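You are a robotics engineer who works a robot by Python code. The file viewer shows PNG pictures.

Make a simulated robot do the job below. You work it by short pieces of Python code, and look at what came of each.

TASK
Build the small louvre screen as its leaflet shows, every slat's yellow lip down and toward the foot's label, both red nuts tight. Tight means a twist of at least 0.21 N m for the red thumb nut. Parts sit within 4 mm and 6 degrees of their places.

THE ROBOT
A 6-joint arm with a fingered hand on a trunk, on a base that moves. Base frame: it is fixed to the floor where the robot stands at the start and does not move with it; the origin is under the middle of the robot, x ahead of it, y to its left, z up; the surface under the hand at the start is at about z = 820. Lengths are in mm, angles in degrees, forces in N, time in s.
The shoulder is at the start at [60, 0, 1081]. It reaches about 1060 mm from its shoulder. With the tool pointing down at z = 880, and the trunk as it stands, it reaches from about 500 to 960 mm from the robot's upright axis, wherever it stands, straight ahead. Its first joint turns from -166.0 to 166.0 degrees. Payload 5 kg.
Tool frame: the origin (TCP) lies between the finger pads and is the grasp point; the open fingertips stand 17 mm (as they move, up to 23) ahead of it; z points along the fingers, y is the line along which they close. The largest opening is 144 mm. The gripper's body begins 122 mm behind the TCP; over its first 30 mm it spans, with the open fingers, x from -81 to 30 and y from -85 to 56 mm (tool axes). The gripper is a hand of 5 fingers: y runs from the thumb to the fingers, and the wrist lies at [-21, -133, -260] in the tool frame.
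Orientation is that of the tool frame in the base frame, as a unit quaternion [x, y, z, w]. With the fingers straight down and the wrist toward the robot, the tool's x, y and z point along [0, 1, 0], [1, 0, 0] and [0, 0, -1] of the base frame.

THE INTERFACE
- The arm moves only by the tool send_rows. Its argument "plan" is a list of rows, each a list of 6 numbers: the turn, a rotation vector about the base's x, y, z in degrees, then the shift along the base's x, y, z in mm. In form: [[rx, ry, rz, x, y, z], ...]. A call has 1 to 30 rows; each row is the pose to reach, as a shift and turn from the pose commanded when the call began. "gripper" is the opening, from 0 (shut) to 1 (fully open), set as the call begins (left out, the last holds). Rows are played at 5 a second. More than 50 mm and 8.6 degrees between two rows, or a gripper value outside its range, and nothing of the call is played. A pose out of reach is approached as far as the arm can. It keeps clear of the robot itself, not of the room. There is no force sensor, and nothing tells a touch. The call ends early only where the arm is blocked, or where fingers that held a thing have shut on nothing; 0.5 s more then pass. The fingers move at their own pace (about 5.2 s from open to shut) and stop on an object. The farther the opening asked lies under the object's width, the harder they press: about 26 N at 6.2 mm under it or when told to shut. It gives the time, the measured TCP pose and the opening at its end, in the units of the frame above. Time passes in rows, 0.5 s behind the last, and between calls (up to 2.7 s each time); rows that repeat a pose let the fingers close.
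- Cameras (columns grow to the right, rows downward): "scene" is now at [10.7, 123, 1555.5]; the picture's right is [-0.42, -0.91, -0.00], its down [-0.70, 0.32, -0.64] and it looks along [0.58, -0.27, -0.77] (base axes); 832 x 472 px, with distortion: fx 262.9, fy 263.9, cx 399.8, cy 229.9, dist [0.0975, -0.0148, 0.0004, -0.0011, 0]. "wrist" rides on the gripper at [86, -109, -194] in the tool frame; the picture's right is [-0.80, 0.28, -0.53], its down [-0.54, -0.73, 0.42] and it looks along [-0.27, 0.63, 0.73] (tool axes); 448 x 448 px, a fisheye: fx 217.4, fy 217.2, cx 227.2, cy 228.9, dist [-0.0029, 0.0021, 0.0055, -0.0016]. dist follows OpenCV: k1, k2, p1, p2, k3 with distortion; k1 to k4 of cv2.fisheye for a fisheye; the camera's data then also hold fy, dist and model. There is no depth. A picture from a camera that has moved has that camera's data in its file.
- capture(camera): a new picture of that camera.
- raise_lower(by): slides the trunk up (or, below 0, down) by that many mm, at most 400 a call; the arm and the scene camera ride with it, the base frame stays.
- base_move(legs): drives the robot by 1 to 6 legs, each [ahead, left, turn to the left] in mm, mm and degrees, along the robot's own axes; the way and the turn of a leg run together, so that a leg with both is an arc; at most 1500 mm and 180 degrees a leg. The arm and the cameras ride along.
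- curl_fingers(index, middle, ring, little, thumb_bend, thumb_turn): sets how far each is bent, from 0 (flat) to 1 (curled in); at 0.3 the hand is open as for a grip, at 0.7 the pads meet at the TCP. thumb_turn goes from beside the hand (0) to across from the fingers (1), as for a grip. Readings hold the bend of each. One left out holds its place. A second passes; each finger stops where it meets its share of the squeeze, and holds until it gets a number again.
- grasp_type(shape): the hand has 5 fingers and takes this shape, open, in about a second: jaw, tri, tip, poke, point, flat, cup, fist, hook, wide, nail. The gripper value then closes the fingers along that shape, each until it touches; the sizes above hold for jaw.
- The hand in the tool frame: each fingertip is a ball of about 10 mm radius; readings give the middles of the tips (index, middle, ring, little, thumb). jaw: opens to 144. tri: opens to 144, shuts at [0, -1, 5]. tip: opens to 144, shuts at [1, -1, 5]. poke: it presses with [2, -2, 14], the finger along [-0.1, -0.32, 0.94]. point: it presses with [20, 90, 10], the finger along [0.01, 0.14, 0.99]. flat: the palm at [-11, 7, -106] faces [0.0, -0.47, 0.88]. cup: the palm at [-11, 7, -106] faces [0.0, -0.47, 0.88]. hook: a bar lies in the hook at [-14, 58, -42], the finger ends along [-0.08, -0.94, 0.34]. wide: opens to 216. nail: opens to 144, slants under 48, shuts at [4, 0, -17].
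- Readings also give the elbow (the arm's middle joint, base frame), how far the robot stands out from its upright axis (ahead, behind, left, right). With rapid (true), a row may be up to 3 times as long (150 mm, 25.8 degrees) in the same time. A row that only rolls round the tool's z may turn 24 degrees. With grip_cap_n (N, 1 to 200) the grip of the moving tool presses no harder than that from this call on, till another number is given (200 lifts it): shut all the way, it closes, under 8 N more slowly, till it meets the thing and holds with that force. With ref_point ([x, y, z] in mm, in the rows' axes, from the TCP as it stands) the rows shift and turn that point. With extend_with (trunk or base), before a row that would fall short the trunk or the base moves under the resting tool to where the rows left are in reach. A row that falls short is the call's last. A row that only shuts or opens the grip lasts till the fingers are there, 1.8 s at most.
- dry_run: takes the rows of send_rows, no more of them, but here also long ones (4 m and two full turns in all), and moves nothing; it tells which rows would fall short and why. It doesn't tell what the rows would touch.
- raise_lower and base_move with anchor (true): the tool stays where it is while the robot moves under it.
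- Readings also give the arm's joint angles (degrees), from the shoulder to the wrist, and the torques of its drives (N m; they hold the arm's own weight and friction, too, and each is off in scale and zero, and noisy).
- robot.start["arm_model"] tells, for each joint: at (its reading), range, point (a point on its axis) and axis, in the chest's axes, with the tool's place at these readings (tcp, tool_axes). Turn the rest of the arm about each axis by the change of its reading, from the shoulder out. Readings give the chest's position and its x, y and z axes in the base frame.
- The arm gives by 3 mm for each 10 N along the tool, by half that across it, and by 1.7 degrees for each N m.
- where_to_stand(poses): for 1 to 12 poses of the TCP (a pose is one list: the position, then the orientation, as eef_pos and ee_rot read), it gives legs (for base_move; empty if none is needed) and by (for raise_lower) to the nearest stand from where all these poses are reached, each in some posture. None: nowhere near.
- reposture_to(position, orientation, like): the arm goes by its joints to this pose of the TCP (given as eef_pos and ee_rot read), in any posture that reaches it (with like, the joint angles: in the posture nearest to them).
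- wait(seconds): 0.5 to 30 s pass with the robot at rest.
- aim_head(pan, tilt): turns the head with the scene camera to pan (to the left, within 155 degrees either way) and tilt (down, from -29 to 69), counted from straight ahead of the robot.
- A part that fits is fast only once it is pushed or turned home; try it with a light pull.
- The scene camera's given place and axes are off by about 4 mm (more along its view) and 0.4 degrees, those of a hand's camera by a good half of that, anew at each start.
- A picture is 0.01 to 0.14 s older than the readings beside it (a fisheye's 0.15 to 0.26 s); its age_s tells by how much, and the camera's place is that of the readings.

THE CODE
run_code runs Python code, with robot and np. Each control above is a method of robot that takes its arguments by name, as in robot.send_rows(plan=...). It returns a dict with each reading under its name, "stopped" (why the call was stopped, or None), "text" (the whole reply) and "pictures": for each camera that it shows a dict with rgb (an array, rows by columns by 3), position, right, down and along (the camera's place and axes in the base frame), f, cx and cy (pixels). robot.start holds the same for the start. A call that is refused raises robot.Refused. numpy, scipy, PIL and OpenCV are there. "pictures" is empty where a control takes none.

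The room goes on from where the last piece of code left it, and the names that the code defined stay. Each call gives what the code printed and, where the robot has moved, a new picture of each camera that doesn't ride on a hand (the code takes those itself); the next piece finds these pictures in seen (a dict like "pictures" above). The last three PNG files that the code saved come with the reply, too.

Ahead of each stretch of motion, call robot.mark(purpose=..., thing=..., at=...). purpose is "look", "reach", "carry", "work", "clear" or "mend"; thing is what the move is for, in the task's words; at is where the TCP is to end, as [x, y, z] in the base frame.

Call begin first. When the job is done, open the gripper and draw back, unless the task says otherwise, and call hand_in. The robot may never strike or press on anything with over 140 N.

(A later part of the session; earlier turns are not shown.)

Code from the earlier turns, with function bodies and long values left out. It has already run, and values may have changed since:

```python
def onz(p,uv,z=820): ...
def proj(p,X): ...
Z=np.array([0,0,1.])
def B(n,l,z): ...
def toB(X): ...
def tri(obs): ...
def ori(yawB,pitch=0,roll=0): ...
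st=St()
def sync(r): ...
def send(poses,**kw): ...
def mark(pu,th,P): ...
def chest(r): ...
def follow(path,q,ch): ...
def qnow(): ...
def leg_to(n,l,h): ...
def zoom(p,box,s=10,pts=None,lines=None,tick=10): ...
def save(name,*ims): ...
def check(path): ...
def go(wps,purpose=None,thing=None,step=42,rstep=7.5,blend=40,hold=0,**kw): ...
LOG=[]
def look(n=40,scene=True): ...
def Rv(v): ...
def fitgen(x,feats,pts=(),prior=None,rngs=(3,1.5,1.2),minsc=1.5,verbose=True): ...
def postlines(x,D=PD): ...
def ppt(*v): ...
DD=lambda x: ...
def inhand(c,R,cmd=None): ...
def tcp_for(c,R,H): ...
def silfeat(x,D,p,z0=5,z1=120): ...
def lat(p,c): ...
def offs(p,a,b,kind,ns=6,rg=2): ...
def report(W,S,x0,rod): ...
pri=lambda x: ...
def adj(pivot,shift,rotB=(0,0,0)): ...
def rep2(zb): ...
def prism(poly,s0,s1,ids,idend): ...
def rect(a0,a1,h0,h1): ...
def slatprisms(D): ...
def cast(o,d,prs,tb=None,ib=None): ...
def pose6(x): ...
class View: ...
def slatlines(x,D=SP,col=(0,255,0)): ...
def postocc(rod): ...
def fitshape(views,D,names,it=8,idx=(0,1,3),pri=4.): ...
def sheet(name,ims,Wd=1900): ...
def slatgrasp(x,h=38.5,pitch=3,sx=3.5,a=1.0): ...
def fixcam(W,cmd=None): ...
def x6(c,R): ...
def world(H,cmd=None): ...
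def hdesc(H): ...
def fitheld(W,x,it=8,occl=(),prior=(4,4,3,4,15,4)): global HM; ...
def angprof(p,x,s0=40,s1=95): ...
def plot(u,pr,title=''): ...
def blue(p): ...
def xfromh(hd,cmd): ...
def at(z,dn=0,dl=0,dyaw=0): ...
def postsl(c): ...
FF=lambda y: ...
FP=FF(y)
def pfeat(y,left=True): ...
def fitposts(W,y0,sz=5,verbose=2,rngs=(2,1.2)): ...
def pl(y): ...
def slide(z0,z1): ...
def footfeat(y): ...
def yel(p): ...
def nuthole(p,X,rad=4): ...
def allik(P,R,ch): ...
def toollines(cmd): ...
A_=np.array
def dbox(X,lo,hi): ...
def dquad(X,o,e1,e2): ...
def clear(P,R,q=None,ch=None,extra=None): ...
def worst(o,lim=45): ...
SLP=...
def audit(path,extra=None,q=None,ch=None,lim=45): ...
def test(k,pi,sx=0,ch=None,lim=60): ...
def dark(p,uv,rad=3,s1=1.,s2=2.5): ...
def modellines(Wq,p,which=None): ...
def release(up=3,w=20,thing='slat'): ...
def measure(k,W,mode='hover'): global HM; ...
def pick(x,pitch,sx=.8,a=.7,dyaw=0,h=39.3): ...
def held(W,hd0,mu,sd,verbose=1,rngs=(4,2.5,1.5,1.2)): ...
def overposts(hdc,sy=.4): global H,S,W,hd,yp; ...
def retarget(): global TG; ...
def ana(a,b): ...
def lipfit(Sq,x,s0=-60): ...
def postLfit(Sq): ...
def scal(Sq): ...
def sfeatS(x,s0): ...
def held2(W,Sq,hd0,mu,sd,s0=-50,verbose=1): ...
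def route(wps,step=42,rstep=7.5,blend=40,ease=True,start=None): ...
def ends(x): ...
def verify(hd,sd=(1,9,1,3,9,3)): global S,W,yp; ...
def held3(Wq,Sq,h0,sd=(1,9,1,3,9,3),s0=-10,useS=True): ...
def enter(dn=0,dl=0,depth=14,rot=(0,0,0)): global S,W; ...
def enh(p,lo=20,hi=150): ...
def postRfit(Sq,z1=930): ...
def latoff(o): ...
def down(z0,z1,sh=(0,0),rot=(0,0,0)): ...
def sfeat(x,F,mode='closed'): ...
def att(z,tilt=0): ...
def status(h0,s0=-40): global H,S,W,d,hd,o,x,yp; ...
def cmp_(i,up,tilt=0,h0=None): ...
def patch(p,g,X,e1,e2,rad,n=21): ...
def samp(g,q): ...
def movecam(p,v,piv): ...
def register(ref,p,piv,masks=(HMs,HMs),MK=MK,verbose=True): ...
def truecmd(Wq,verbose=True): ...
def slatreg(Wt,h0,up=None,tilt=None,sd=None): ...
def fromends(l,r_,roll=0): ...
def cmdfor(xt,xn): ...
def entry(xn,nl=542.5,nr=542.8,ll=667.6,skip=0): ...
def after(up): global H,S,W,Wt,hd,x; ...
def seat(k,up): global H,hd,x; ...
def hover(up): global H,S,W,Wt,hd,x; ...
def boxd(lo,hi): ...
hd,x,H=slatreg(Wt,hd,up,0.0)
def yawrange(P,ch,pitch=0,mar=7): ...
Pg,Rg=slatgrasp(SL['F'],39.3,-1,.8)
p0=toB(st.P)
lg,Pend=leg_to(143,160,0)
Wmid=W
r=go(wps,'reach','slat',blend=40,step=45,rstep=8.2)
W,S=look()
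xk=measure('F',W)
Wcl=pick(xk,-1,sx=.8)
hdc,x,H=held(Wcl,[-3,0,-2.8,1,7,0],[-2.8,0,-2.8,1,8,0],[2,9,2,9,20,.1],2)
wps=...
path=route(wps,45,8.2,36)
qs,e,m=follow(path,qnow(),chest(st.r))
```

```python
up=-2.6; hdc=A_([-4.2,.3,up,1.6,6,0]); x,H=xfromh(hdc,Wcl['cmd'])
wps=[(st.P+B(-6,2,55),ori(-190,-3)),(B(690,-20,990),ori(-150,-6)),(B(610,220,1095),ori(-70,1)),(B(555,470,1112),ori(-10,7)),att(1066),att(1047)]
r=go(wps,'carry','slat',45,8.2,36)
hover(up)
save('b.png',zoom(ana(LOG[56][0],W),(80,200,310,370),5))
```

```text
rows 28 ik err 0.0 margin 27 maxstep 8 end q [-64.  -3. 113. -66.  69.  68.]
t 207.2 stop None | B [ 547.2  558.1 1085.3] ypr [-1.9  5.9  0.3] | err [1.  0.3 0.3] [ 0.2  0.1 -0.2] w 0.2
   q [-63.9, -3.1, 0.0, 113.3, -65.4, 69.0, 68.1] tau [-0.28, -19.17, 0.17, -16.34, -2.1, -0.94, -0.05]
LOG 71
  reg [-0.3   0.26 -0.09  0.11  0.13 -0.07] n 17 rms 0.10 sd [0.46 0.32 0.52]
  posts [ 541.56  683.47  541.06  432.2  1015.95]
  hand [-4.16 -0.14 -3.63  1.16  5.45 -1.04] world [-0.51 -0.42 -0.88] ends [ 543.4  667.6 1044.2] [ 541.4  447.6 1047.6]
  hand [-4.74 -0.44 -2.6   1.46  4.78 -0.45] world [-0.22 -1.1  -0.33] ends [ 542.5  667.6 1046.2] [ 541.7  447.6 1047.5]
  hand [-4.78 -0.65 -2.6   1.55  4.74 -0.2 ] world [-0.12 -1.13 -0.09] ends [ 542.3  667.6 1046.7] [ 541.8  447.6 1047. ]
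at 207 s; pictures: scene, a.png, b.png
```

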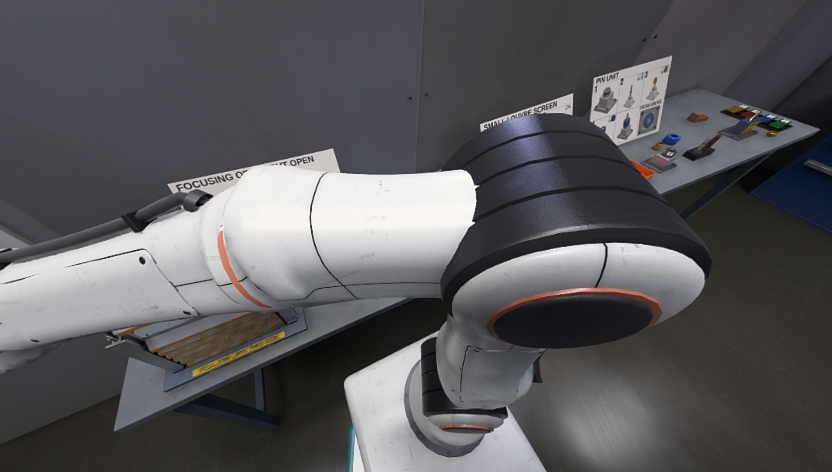

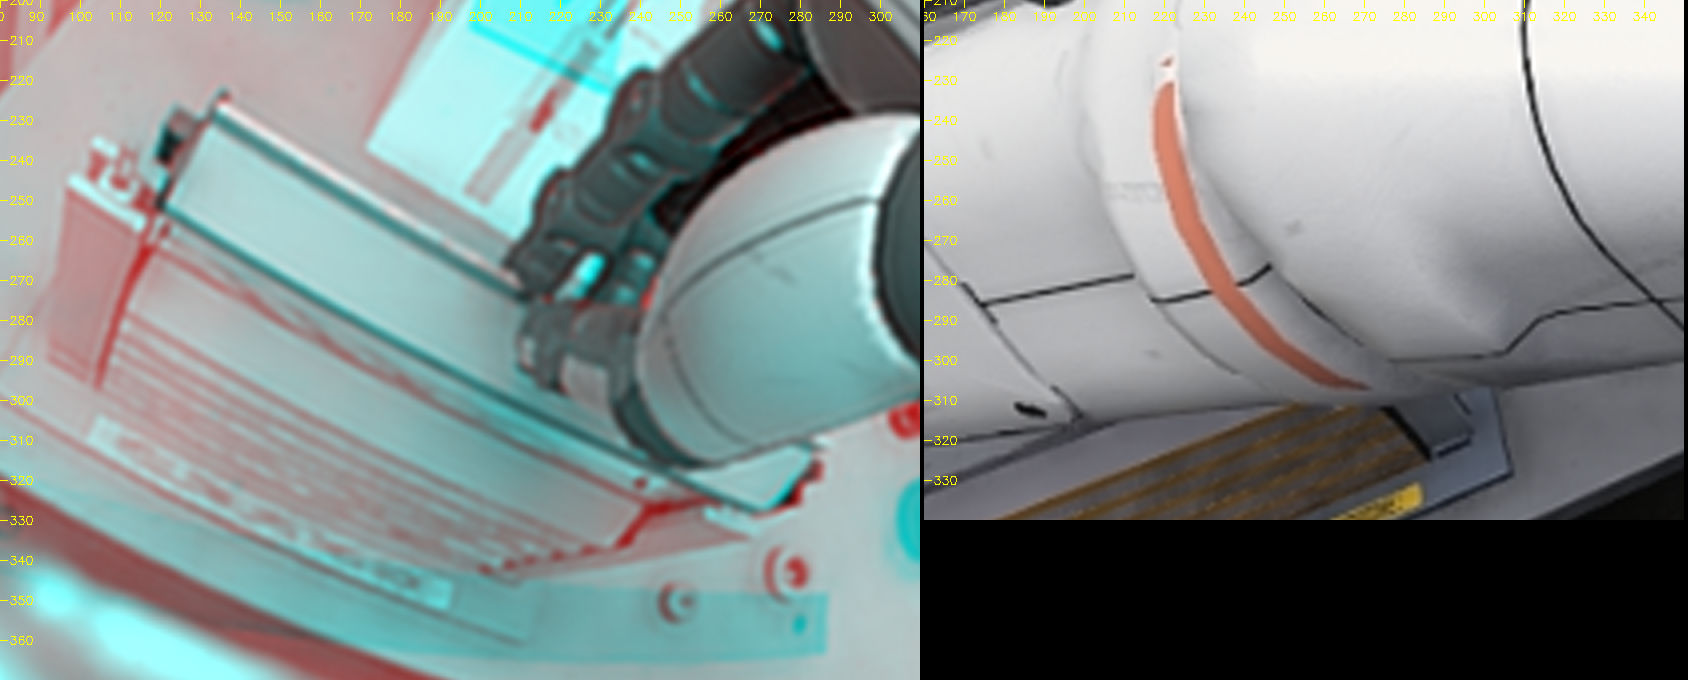

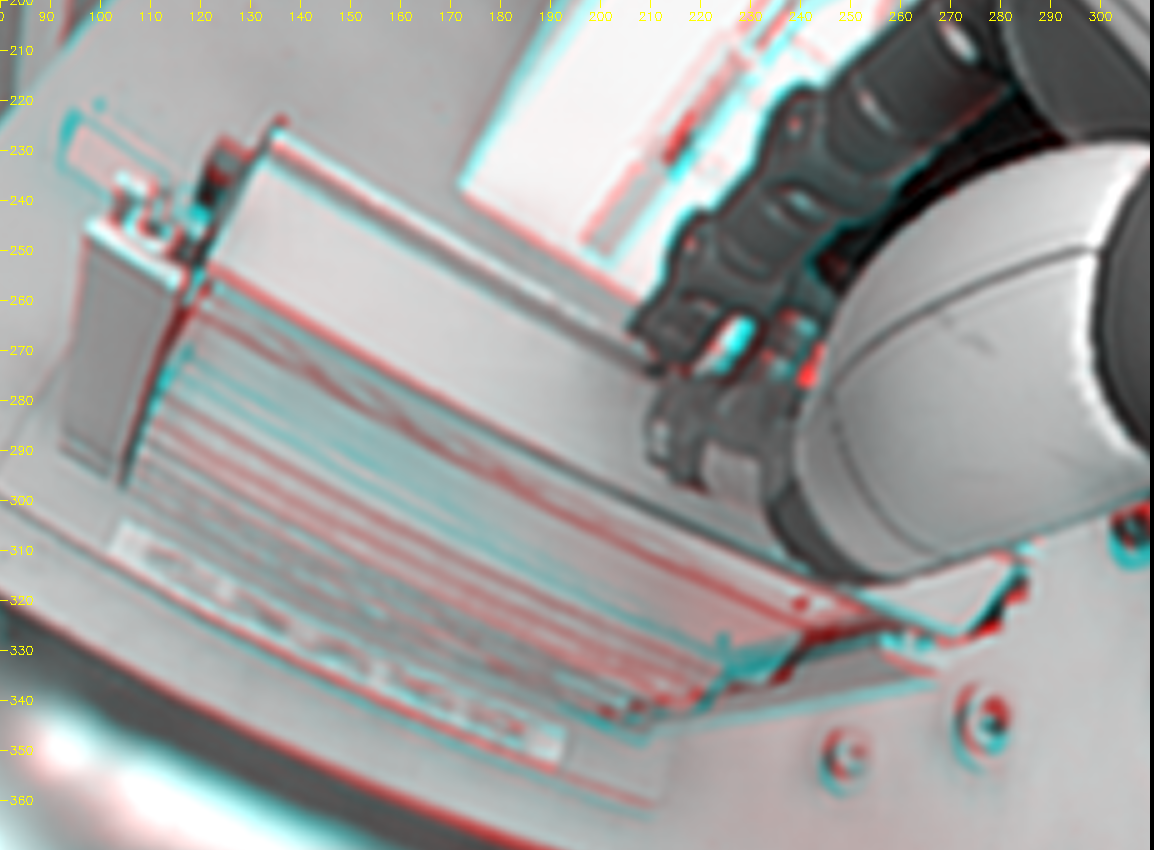

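```python
entry(x,542.1,542.2,667.2)
after(up)
```

```text
t 209.5 stop None | B [ 546.8  561.2 1053.3] ypr [-1.3  4.8  0.1] | err [-0.2  2.4  1.2] [-0.1  0.1  0.2] w 0.2
   q [-63.3, -1.2, 0.0, 115.5, -64.7, 64.8, 71.4] tau [-0.35, -19.22, 0.4, -14.57, -2.12, -0.12, -0.08]
LOG 72
  reg [ 1.49 -0.2   1.39 -0.02  0.16  0.33] n 18 rms 0.14 sd [0.36 0.32 0.54]
  hand [-4.67 -0.55 -2.6   1.5   5.58 -1.12] world [ 0.39  0.87 -1.04] ends [ 542.8  667.5 1013.5] [ 544.3  447.6 1017.5]
  change [ 0.11  0.1  -0.   -0.05  0.83 -0.92]
at 210 s; pictures: scene, a.png
```

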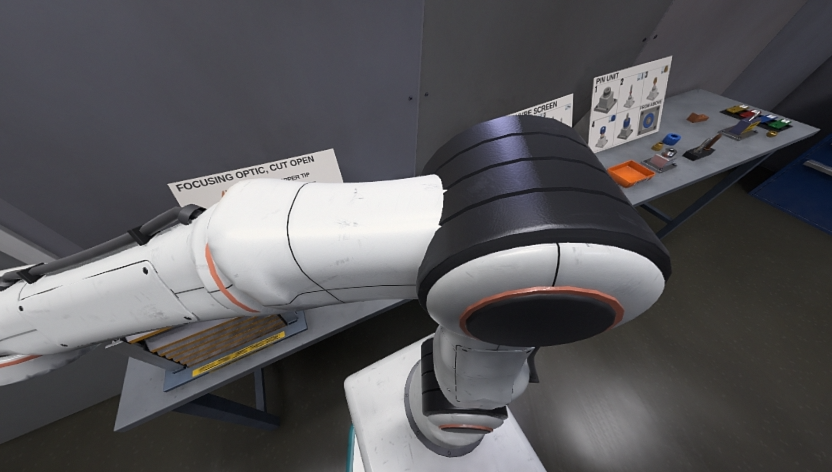

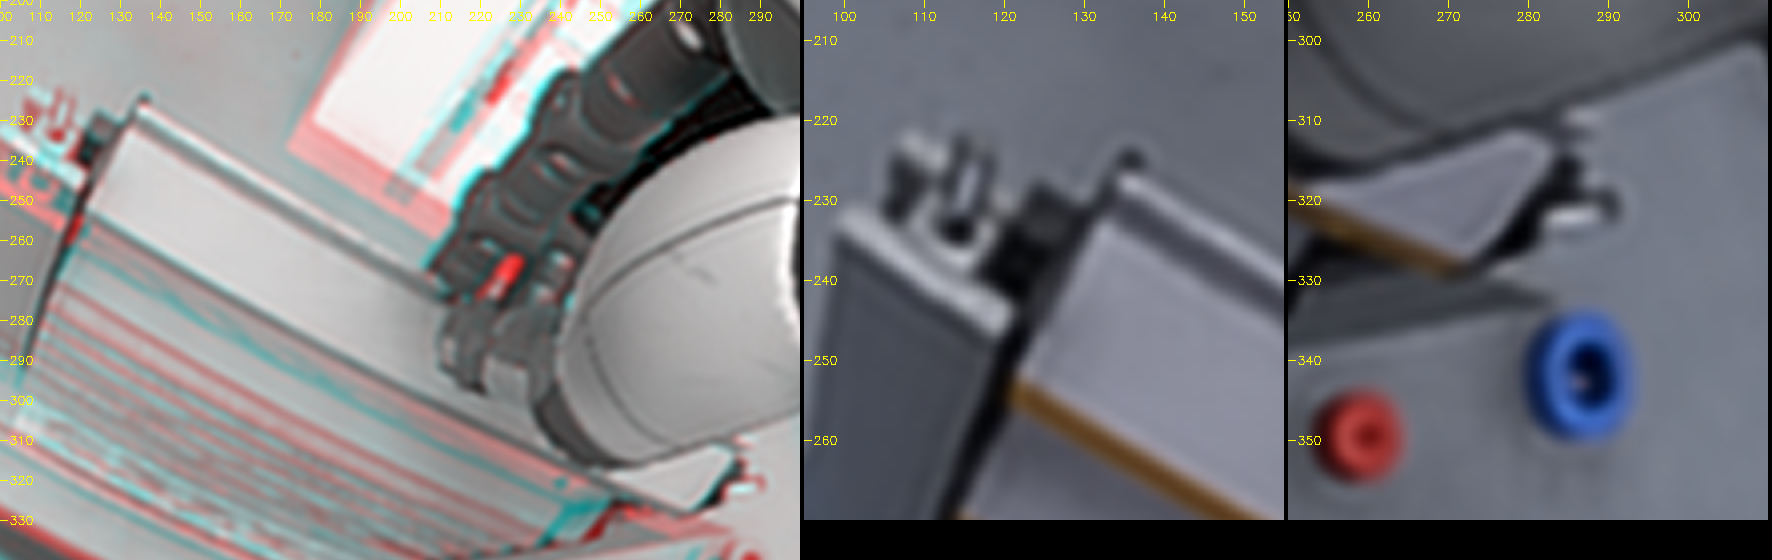

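```python
piv=B(*ends(x)[0])
path=[adj(piv,B(-.2,.5,0),A_([0,0,-.35])),adj(piv,B(-.4,.8,-.3),A_([0,0,-.6])),adj(piv,B(-.4,.8,-2),A_([0,0,-.62])),adj(piv,B(-.4,.8,-3),A_([0,0,-.6])),adj(piv,B(-.4,.8,-3.05),A_([0,0,-.6]))]
mark('carry','slat',path[-1][0]); send(path); after(up)
```

```text
t 210.6 stop None | B [ 545.4  559.8 1049.1] ypr [-1.9  4.8  0. ] | err [-0.1  0.2  0.1] [-0.2  0.1  0.2] w 0.2
   q [-63.7, -0.9, 0.0, 115.6, -65.0, 65.3, 72.3] tau [-1.0, -19.11, 0.29, -16.85, -2.14, -0.63, -0.05]
LOG 73
  reg [ 0.93 -1.24  1.04 -0.1   0.16  0.37] n 17 rms 0.12 sd [0.34 0.3  0.56]
  hand [-4.81 -0.09 -2.6   2.14  4.97  0.2 ] world [0.45 0.26 0.14] ends [ 540.8  668.5 1012.4] [ 542.5  448.5 1011.8]
  change [-0.14  0.46  0.    0.64 -0.61  1.31]
at 211 s; pictures: scene, a.png
```

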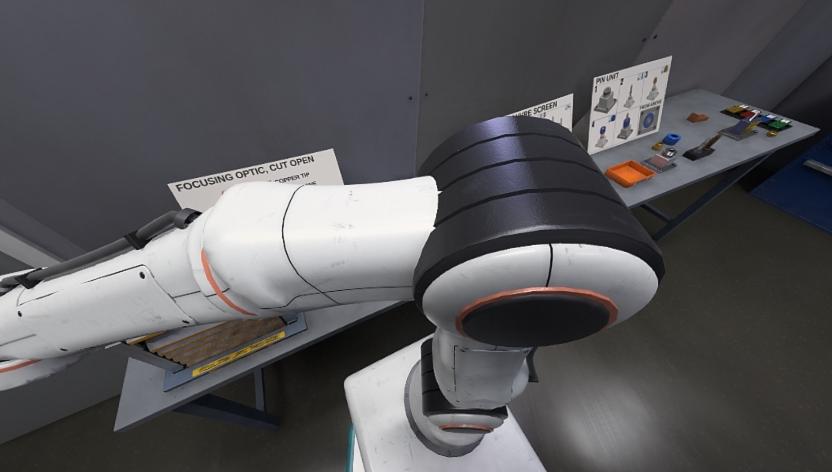

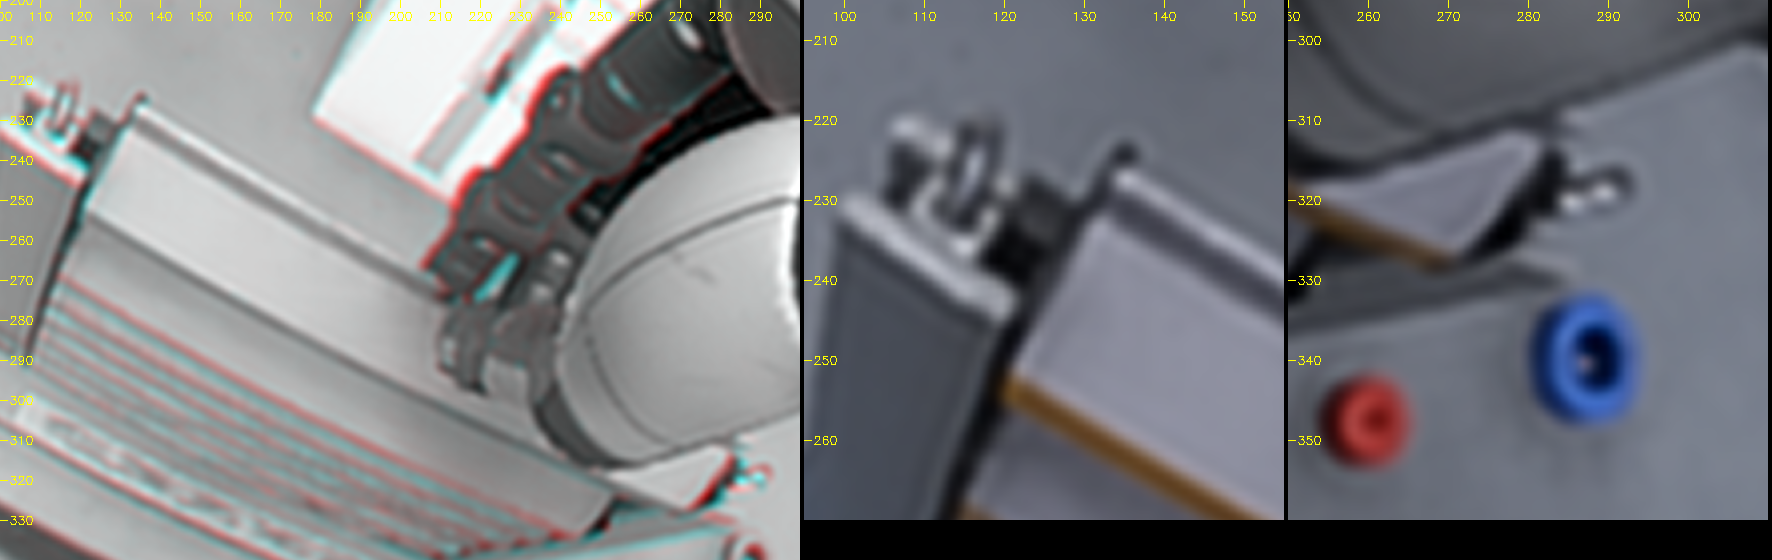

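```python
zt=834.5+24*6
path=[cmdfor(A_([542.0,558.3,z,x[3]*(1-.3*t),x[4]*(1-.3*t),x[5]*(1-.7*t)]),x) for t,z in ((.5,1005),(1,993),(1,983),(1,zt+.3),(1,zt))]
assert check(path); mark('carry','slat',path[-1][0]); send(path)
W,S=look(); held(W,hd,hd,[.5,9,.01,3,20,3],0); Wseven=W
save('b.png',zoom(W,(85,180,330,360),4))
```

```text
rows 5 ik err 0.0 margin 28 maxstep 2 end q [-64.   1. 119. -67.  61.  78.]
t 211.8 stop None | B [ 545.6  558.6 1018.6] ypr [-2.   4.9  0.1] | err [-0.2 -0.9  3.2] [-0.1  0.   0.2] w 0.2
   q [-63.6, 1.1, 0.0, 118.3, -66.4, 61.5, 77.9] tau [-0.59, -17.77, 0.31, -14.84, -1.77, -0.49, -0.1]
LOG 74
 world [541.21 559.79 977.45  -0.13   0.11   0.33]
at 212 s; pictures: scene, b.png
```

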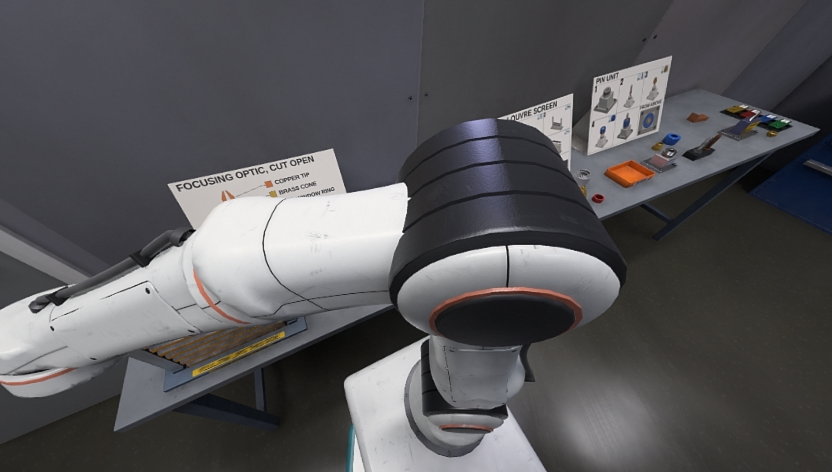

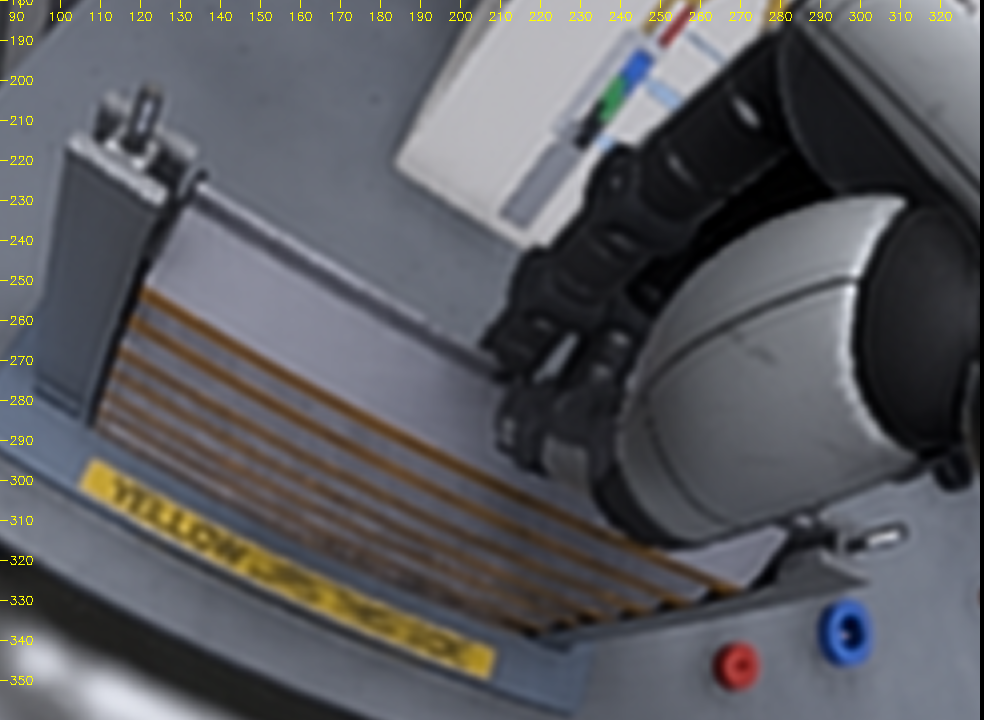

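```python
ims=[]
for i in (44,45,46,47,48):
    p=fixcam(LOG[i][0]); uv=proj(p,A_([B(822,20,828),B(848,-262,828)])); print(i,toB(p['position']).round(),uv.round())
for i in (44,47):
    p=fixcam(LOG[i][0]); uv=proj(p,A_([B(822,20,828),B(848,-262,828)])); lo=uv.min(0)-22; hi=uv.max(0)+22
    save('a%d.png'%i,zoom(p,(*lo,*hi),8))
save('b.png',zoom(LOG[70][0],(58,305,108,350),14),zoom(LOG[70][0],(255,335,295,375),14))
```

```text
44 [ 745.   86. 1060.] [[159. 346.]
 [313. 377.]]
45 [ 757.   88. 1018.] [[173. 350.]
 [334. 376.]]
46 [731.  88. 989.] [[181. 343.]
 [341. 373.]]
47 [ 755.   86. 1038.] [[176. 323.]
 [330. 360.]]
48 [ 759.   86. 1041.] [[175. 324.]
 [330. 361.]]
at 212 s; pictures: a44.png, a47.png, b.png
```

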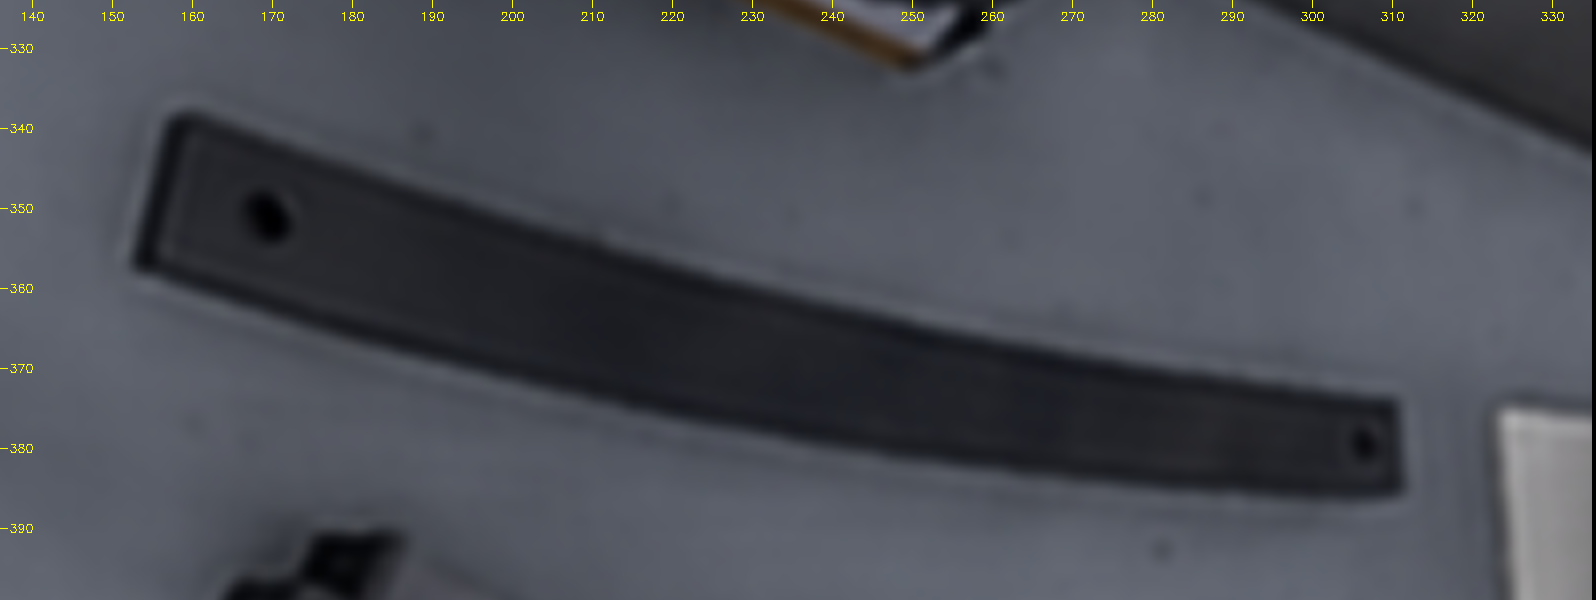

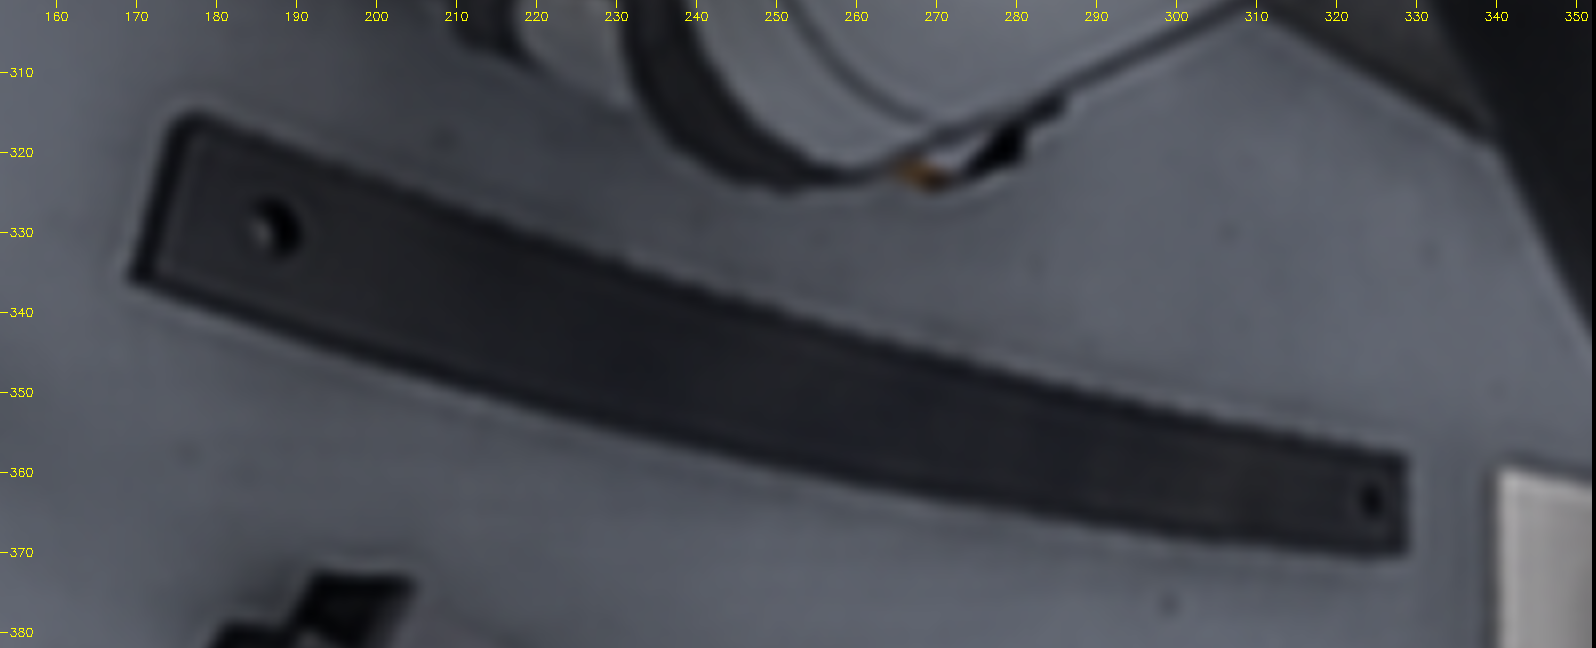

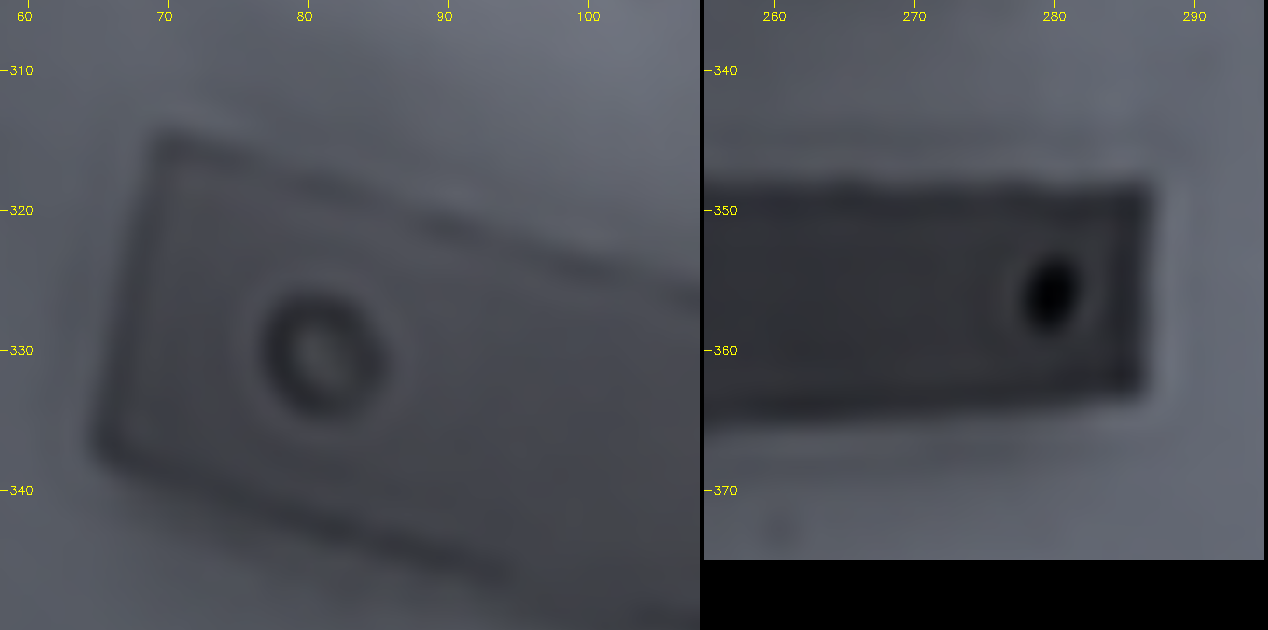

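```python
p44,p47,p69,p70=[fixcam(LOG[i][0]) for i in (44,47,69,70)]
hl={44:dark(p44,(169.5,351)),47:A_([187,329.6]),70:dark(p70,(279.7,356)),69:dark(p69,(262.5,356))}
hr={44:dark(p44,(306.5,379.5)),47:dark(p47,(324.5,363.5)),70:A_([81.1,330.5]),69:A_([87,329.6])}
PP={44:p44,47:p47,69:p69,70:p70}
for z in (826,828,830):
    print(z)
    for i in PP:
        a=toB(onz(PP[i],hl[i],z))[0]; b=toB(onz(PP[i],hr[i],z))[0]; print('  ',i,a[:2],b[:2],np.linalg.norm(a-b).round(1))
print(toB(tri([(PP[i],hl[i]) for i in PP])[0]),toB(tri([(PP[i],hr[i]) for i in PP])[0]))
for i,cs in ((44,[(160.3,337.6),(155.3,358.2),(310.7,374),(311.3,385.8)]),(70,[(68.8,313.7),(64,338),(287.3,347.8),(286.6,363.5)])):
    c=toB(onz(PP[i],A_(cs),828)); print(c[:,:2],np.linalg.norm(c[0]-c[1]),np.linalg.norm(c[2]-c[3]),np.linalg.norm(c[0]-c[2]))
# thickness from the end face in 44/47
for p,top,bot in ((p44,(157.6,347.5),(154.4,347.5)),(p47,(174.6,326),(171.2,326))):
    T=onz(p,top,828)[0]; 
    for h in (6,8,10): print(h,proj(p,T-h*Z),bot)
save('a.png',zoom(LOG[46][0],(165,325,215,365),14),zoom(LOG[45][0],(155,332,205,372),14))
Sx=LOG[67][1]; Sy=LOG[60][1]
uv=proj(Sy,B(835,-120,828))[0]; save('b.png',zoom(Sy,(uv[0]-40,uv[1]-22,uv[0]+40,uv[1]+28),14))
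```

```text
826
   44 [822.6    5.67] [ 826.71 -249.42] 255.1
   47 [821.52   5.76] [ 836.29 -253.49] 259.7
   69 [821.48  10.05] [ 839.47 -240.14] 250.8
   70 [822.51   9.18] [ 840.75 -240.74] 250.6
828
   44 [821.94   6.36] [ 826.01 -246.57] 253.0
   47 [820.89   6.52] [ 835.51 -250.29] 257.2
   69 [821.54   8.32] [ 839.4  -240.03] 249.0
   70 [822.57   7.15] [ 840.66 -240.58] 248.4
830
   44 [821.28   7.04] [ 825.32 -243.71] 250.8
   47 [820.25   7.28] [ 834.74 -247.08] 254.8
   69 [821.6    6.58] [ 839.33 -239.92] 247.1
   70 [822.64   5.13] [ 840.57 -240.43] 246.2
[821.64   6.82 828.77] [ 834.57 -241.17  832.11]
[[ 832.73   21.2 ]
 [ 807.25   19.37]
 [ 853.01 -254.59]
 [ 829.98 -254.89]] 25.54485961191199 23.03116380200316 276.5347705000337
[[ 829.73 -256.88]
 [ 854.09 -254.85]
 [ 809.63   21.26]
 [ 833.42   22.44]] 24.43939769108856 23.8215010556843 278.86304917873707
6 [[155.78 348.38]] (154.4, 347.5)
8 [[155.19 348.67]] (154.4, 347.5)
10 [[154.61 348.95]] (154.4, 347.5)
6 [[172.48 326.8 ]] (171.2, 326)
8 [[171.79 327.06]] (171.2, 326)
10 [[171.11 327.32]] (171.2, 326)
at 212 s; pictures: a.png, b.png
```

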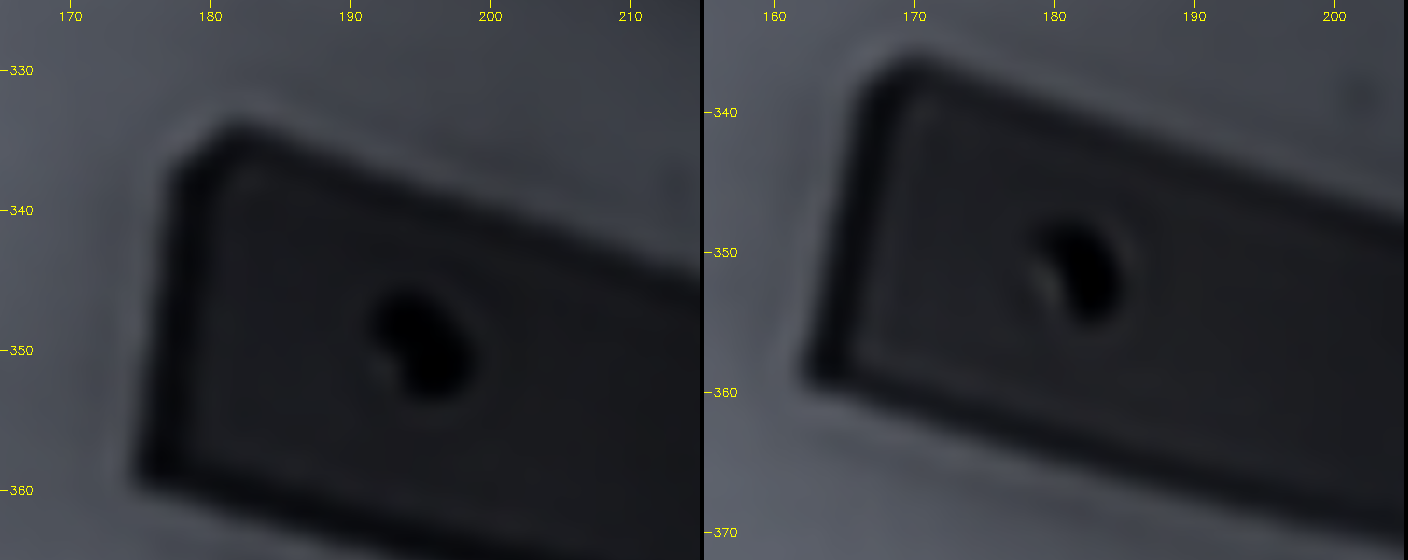

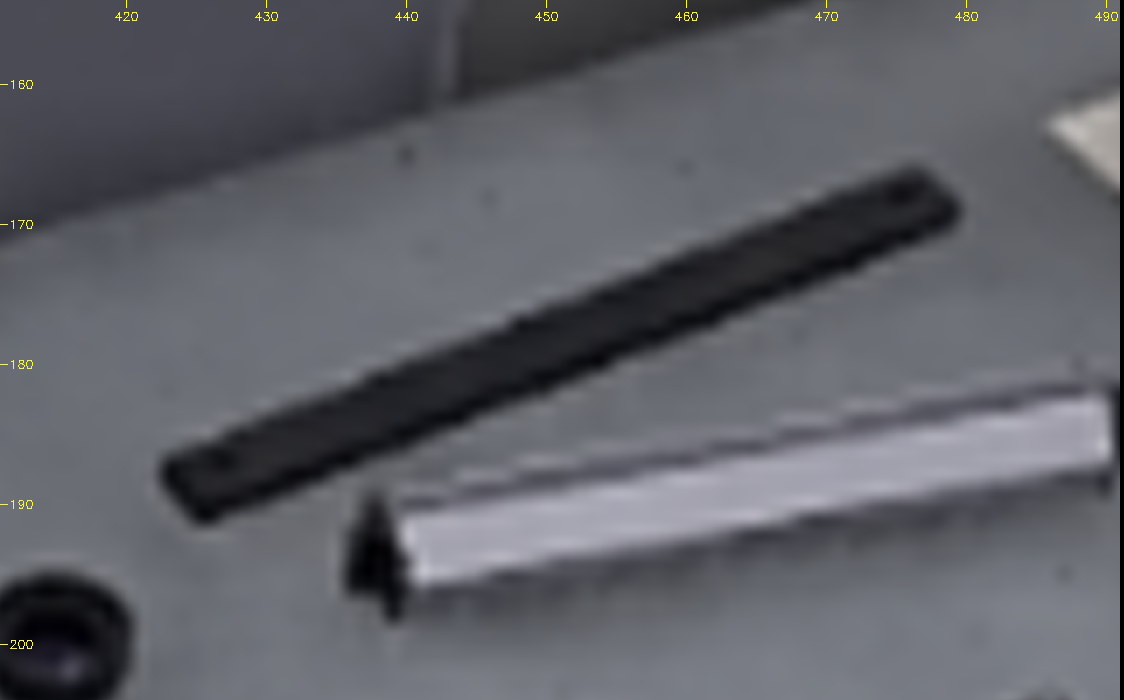

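```python
seenw=set()
for i,(w_,s_) in enumerate(LOG):
    r_=w_.get('r')
    if r_ and 'fingertips' in r_:
        k=[k for k in r_ if 'open' in k or 'width' in k or 'grip' in k]
        wv=round(float(np.ravel(r_[k[0]])[0]))
        if wv not in seenw: seenw.add(wv); print(i,k,wv,np.array(r_['fingertips'])[[0,1,2,4]].tolist())
BAR=A_([831,-116.5,820,4.15,0,0])
Pb=B(831,-116.5,838); Rb=ori(4.15,1.5)
for wps in ([(B(548,555,1082),st.R),(B(580,380,1085),ori(0,4)),(B(790,-70,930),Rb),(Pb+40*Z,Rb)],):
    path=route(wps,45,8,36); audit(path[1:]+[(Pb,Rb)],lim=90)
    qs,e,m=follow(path,qnow(),chest(st.r)); print(np.round(qs))
```

```text
0 ['width'] 39 [[8.0, 27.6, 6.2], [-15.3, 29.1, 5.3], [-39.4, 30.5, 0.2], [0.3, -30.1, 3.7]]
2 ['width'] 14 [[7.9, 16.3, 5.2], [-14.9, 15.3, 6.3], [-39.3, 10.7, -0.2], [0.8, -18.4, 3.9]]
3 ['width'] 13 [[7.9, 16.3, 5.2], [-14.9, 15.3, 6.3], [-39.3, 10.7, -0.2], [0.8, -18.4, 3.9]]
8 ['width'] 40 [[8.0, 29.0, 5.2], [-16.0, 29.3, 5.8], [-39.1, 30.5, 0.0], [0.1, -31.0, 3.9]]
14 ['width'] 35 [[9.5, 27.7, 5.7], [-15.7, 27.7, 6.8], [-38.9, 29.3, -0.2], [0.0, -30.1, 3.8]]
15 ['width'] 19 [[12.7, 20.0, 5.2], [-11.8, 20.3, 5.2], [-35.3, -9.6, -77.6], [-0.2, -22.6, 4.9]]
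16 ['width'] 0 [[12.2, 8.0, 5.1], [-10.8, 8.6, 4.2], [-35.1, -10.5, -85.7], [0.4, -8.8, 3.2]]
17 ['width'] 1 [[12.2, 8.0, 5.1], [-12.8, 9.0, 5.7], [-36.8, -6.2, -93.3], [0.4, -8.8, 3.2]]
44 ['width'] 17 [[13.5, 18.7, 6.4], [-11.6, 18.1, 5.1], [-34.8, -10.5, -78.4], [-0.1, -20.2, 3.8]]
45 ['width'] 16 [[13.5, 18.7, 6.4], [-12.9, 16.4, 5.1], [-34.8, -10.5, -78.4], [-0.1, -20.2, 3.8]]
46 ['width'] 18 [[13.5, 18.7, 6.4], [-12.0, 18.9, 6.3], [-34.8, -10.5, -78.4], [-0.1, -20.2, 3.8]]
53 ['width'] 20 [[12.3, 18.9, 5.7], [-12.2, 19.5, 5.1], [-36.2, -10.0, -77.9], [-0.3, -19.7, 4.3]]
rows 21 ik 0.0 margin 11 end [ 33.  38.  93.  47.  31. -90.] {'postR': (49, 'thumb', 0.11), 'rodR': (26, 'thumb', 0.12), 'wall': (58, 'fing', 0.93), 'bench': (1, 'thumb', 0.99), 'stack': (44, 'thumb', 0.0)}
[[-63.  -1. 117. -65.  64.  74.]
 [-61.  -5. 116. -64.  67.  67.]
 [-57. -10. 120. -61.  64.  63.]
 [-52. -16. 125. -58.  60.  58.]
 [-46. -20. 129. -54.  56.  52.]
 [-38. -24. 132. -49.  51.  45.]
 [-30. -24. 134. -43.  44.  37.]
 [-21. -24. 135. -34.  38.  27.]
 [-13. -22. 136. -24.  32.  15.]
 [ -5. -19. 135. -13.  28.   1.]
 [  2. -15. 134.   1.  25. -16.]
 [  8. -10. 131.  13.  24. -32.]
 [ 14.  -5. 128.  24.  24. -47.]
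 [ 18.   1. 124.  31.  26. -59.]
 [ 22.   6. 120.  36.  28. -68.]
 [ 26.  12. 114.  38.  30. -74.]
 [ 29.  18. 108.  38.  32. -78.]
 [ 31.  24. 102.  39.  34. -81.]
 [ 32.  31.  96.  40.  34. -83.]
 [ 33.  34.  93.  40.  34. -84.]
 [ 33.  34.  93.  40.  34. -84.]]
at 212 s; pictures: none, as the robot has not moved
```

```python
release(2,37)
Pb=B(831,-116.5,834.5); Rb=ori(4.15,2)
wps=[(B(548,557,1088),st.R),(B(580,380,1090),ori(0,4)),(B(795,-75,925),Rb),(Pb+32*Z,Rb)]
r=go(wps,'reach','top bar',45,8,36)
W,S=look(); Wbh=W; print(r['fingertips'])
save('a.png',zoom(W,(60,190,330,380),5))
uv=proj(S,B(542,560,930))[0]; save('b.png',zoom(S,(90,265,320,405),7))
```

```text
t 212.7 stop None | B [ 545.8  559.6 1018.4] ypr [-1.7  4.8  0.1] | err [-0.   0.1  1. ] [-0.   0.1  0.4] w 5.1
   q [-63.6, 1.0, 0.0, 118.2, -66.3, 61.5, 77.5] tau [-0.74, -19.47, 0.1, -15.3, -1.93, -0.5, 0.03]
rows 21 ik err 0.0 margin 12 maxstep 17 end q [ 33.  35.  93.  44.  33. -87.]
t 218.0 stop None | B [ 831.4 -116.   867.6] ypr [4.3 1.9 0.2] | err [0.4 0.5 1.1] [0.2 0.2 0.2] w 38.9
   q [32.6, 34.6, 0.0, 94.1, 43.8, 33.1, -87.2] tau [-0.79, -33.53, 0.26, -14.66, 1.34, -0.05, -0.09]
LOG 75
[[12.5, 27.9, 4.9], [-11.8, 29.1, 5.0], [-35.3, -9.5, -78.2], [-51.8, -12.1, -88.3], [1.2, -29.3, 4.0]]
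at 218 s; pictures: scene, a.png, b.png
```

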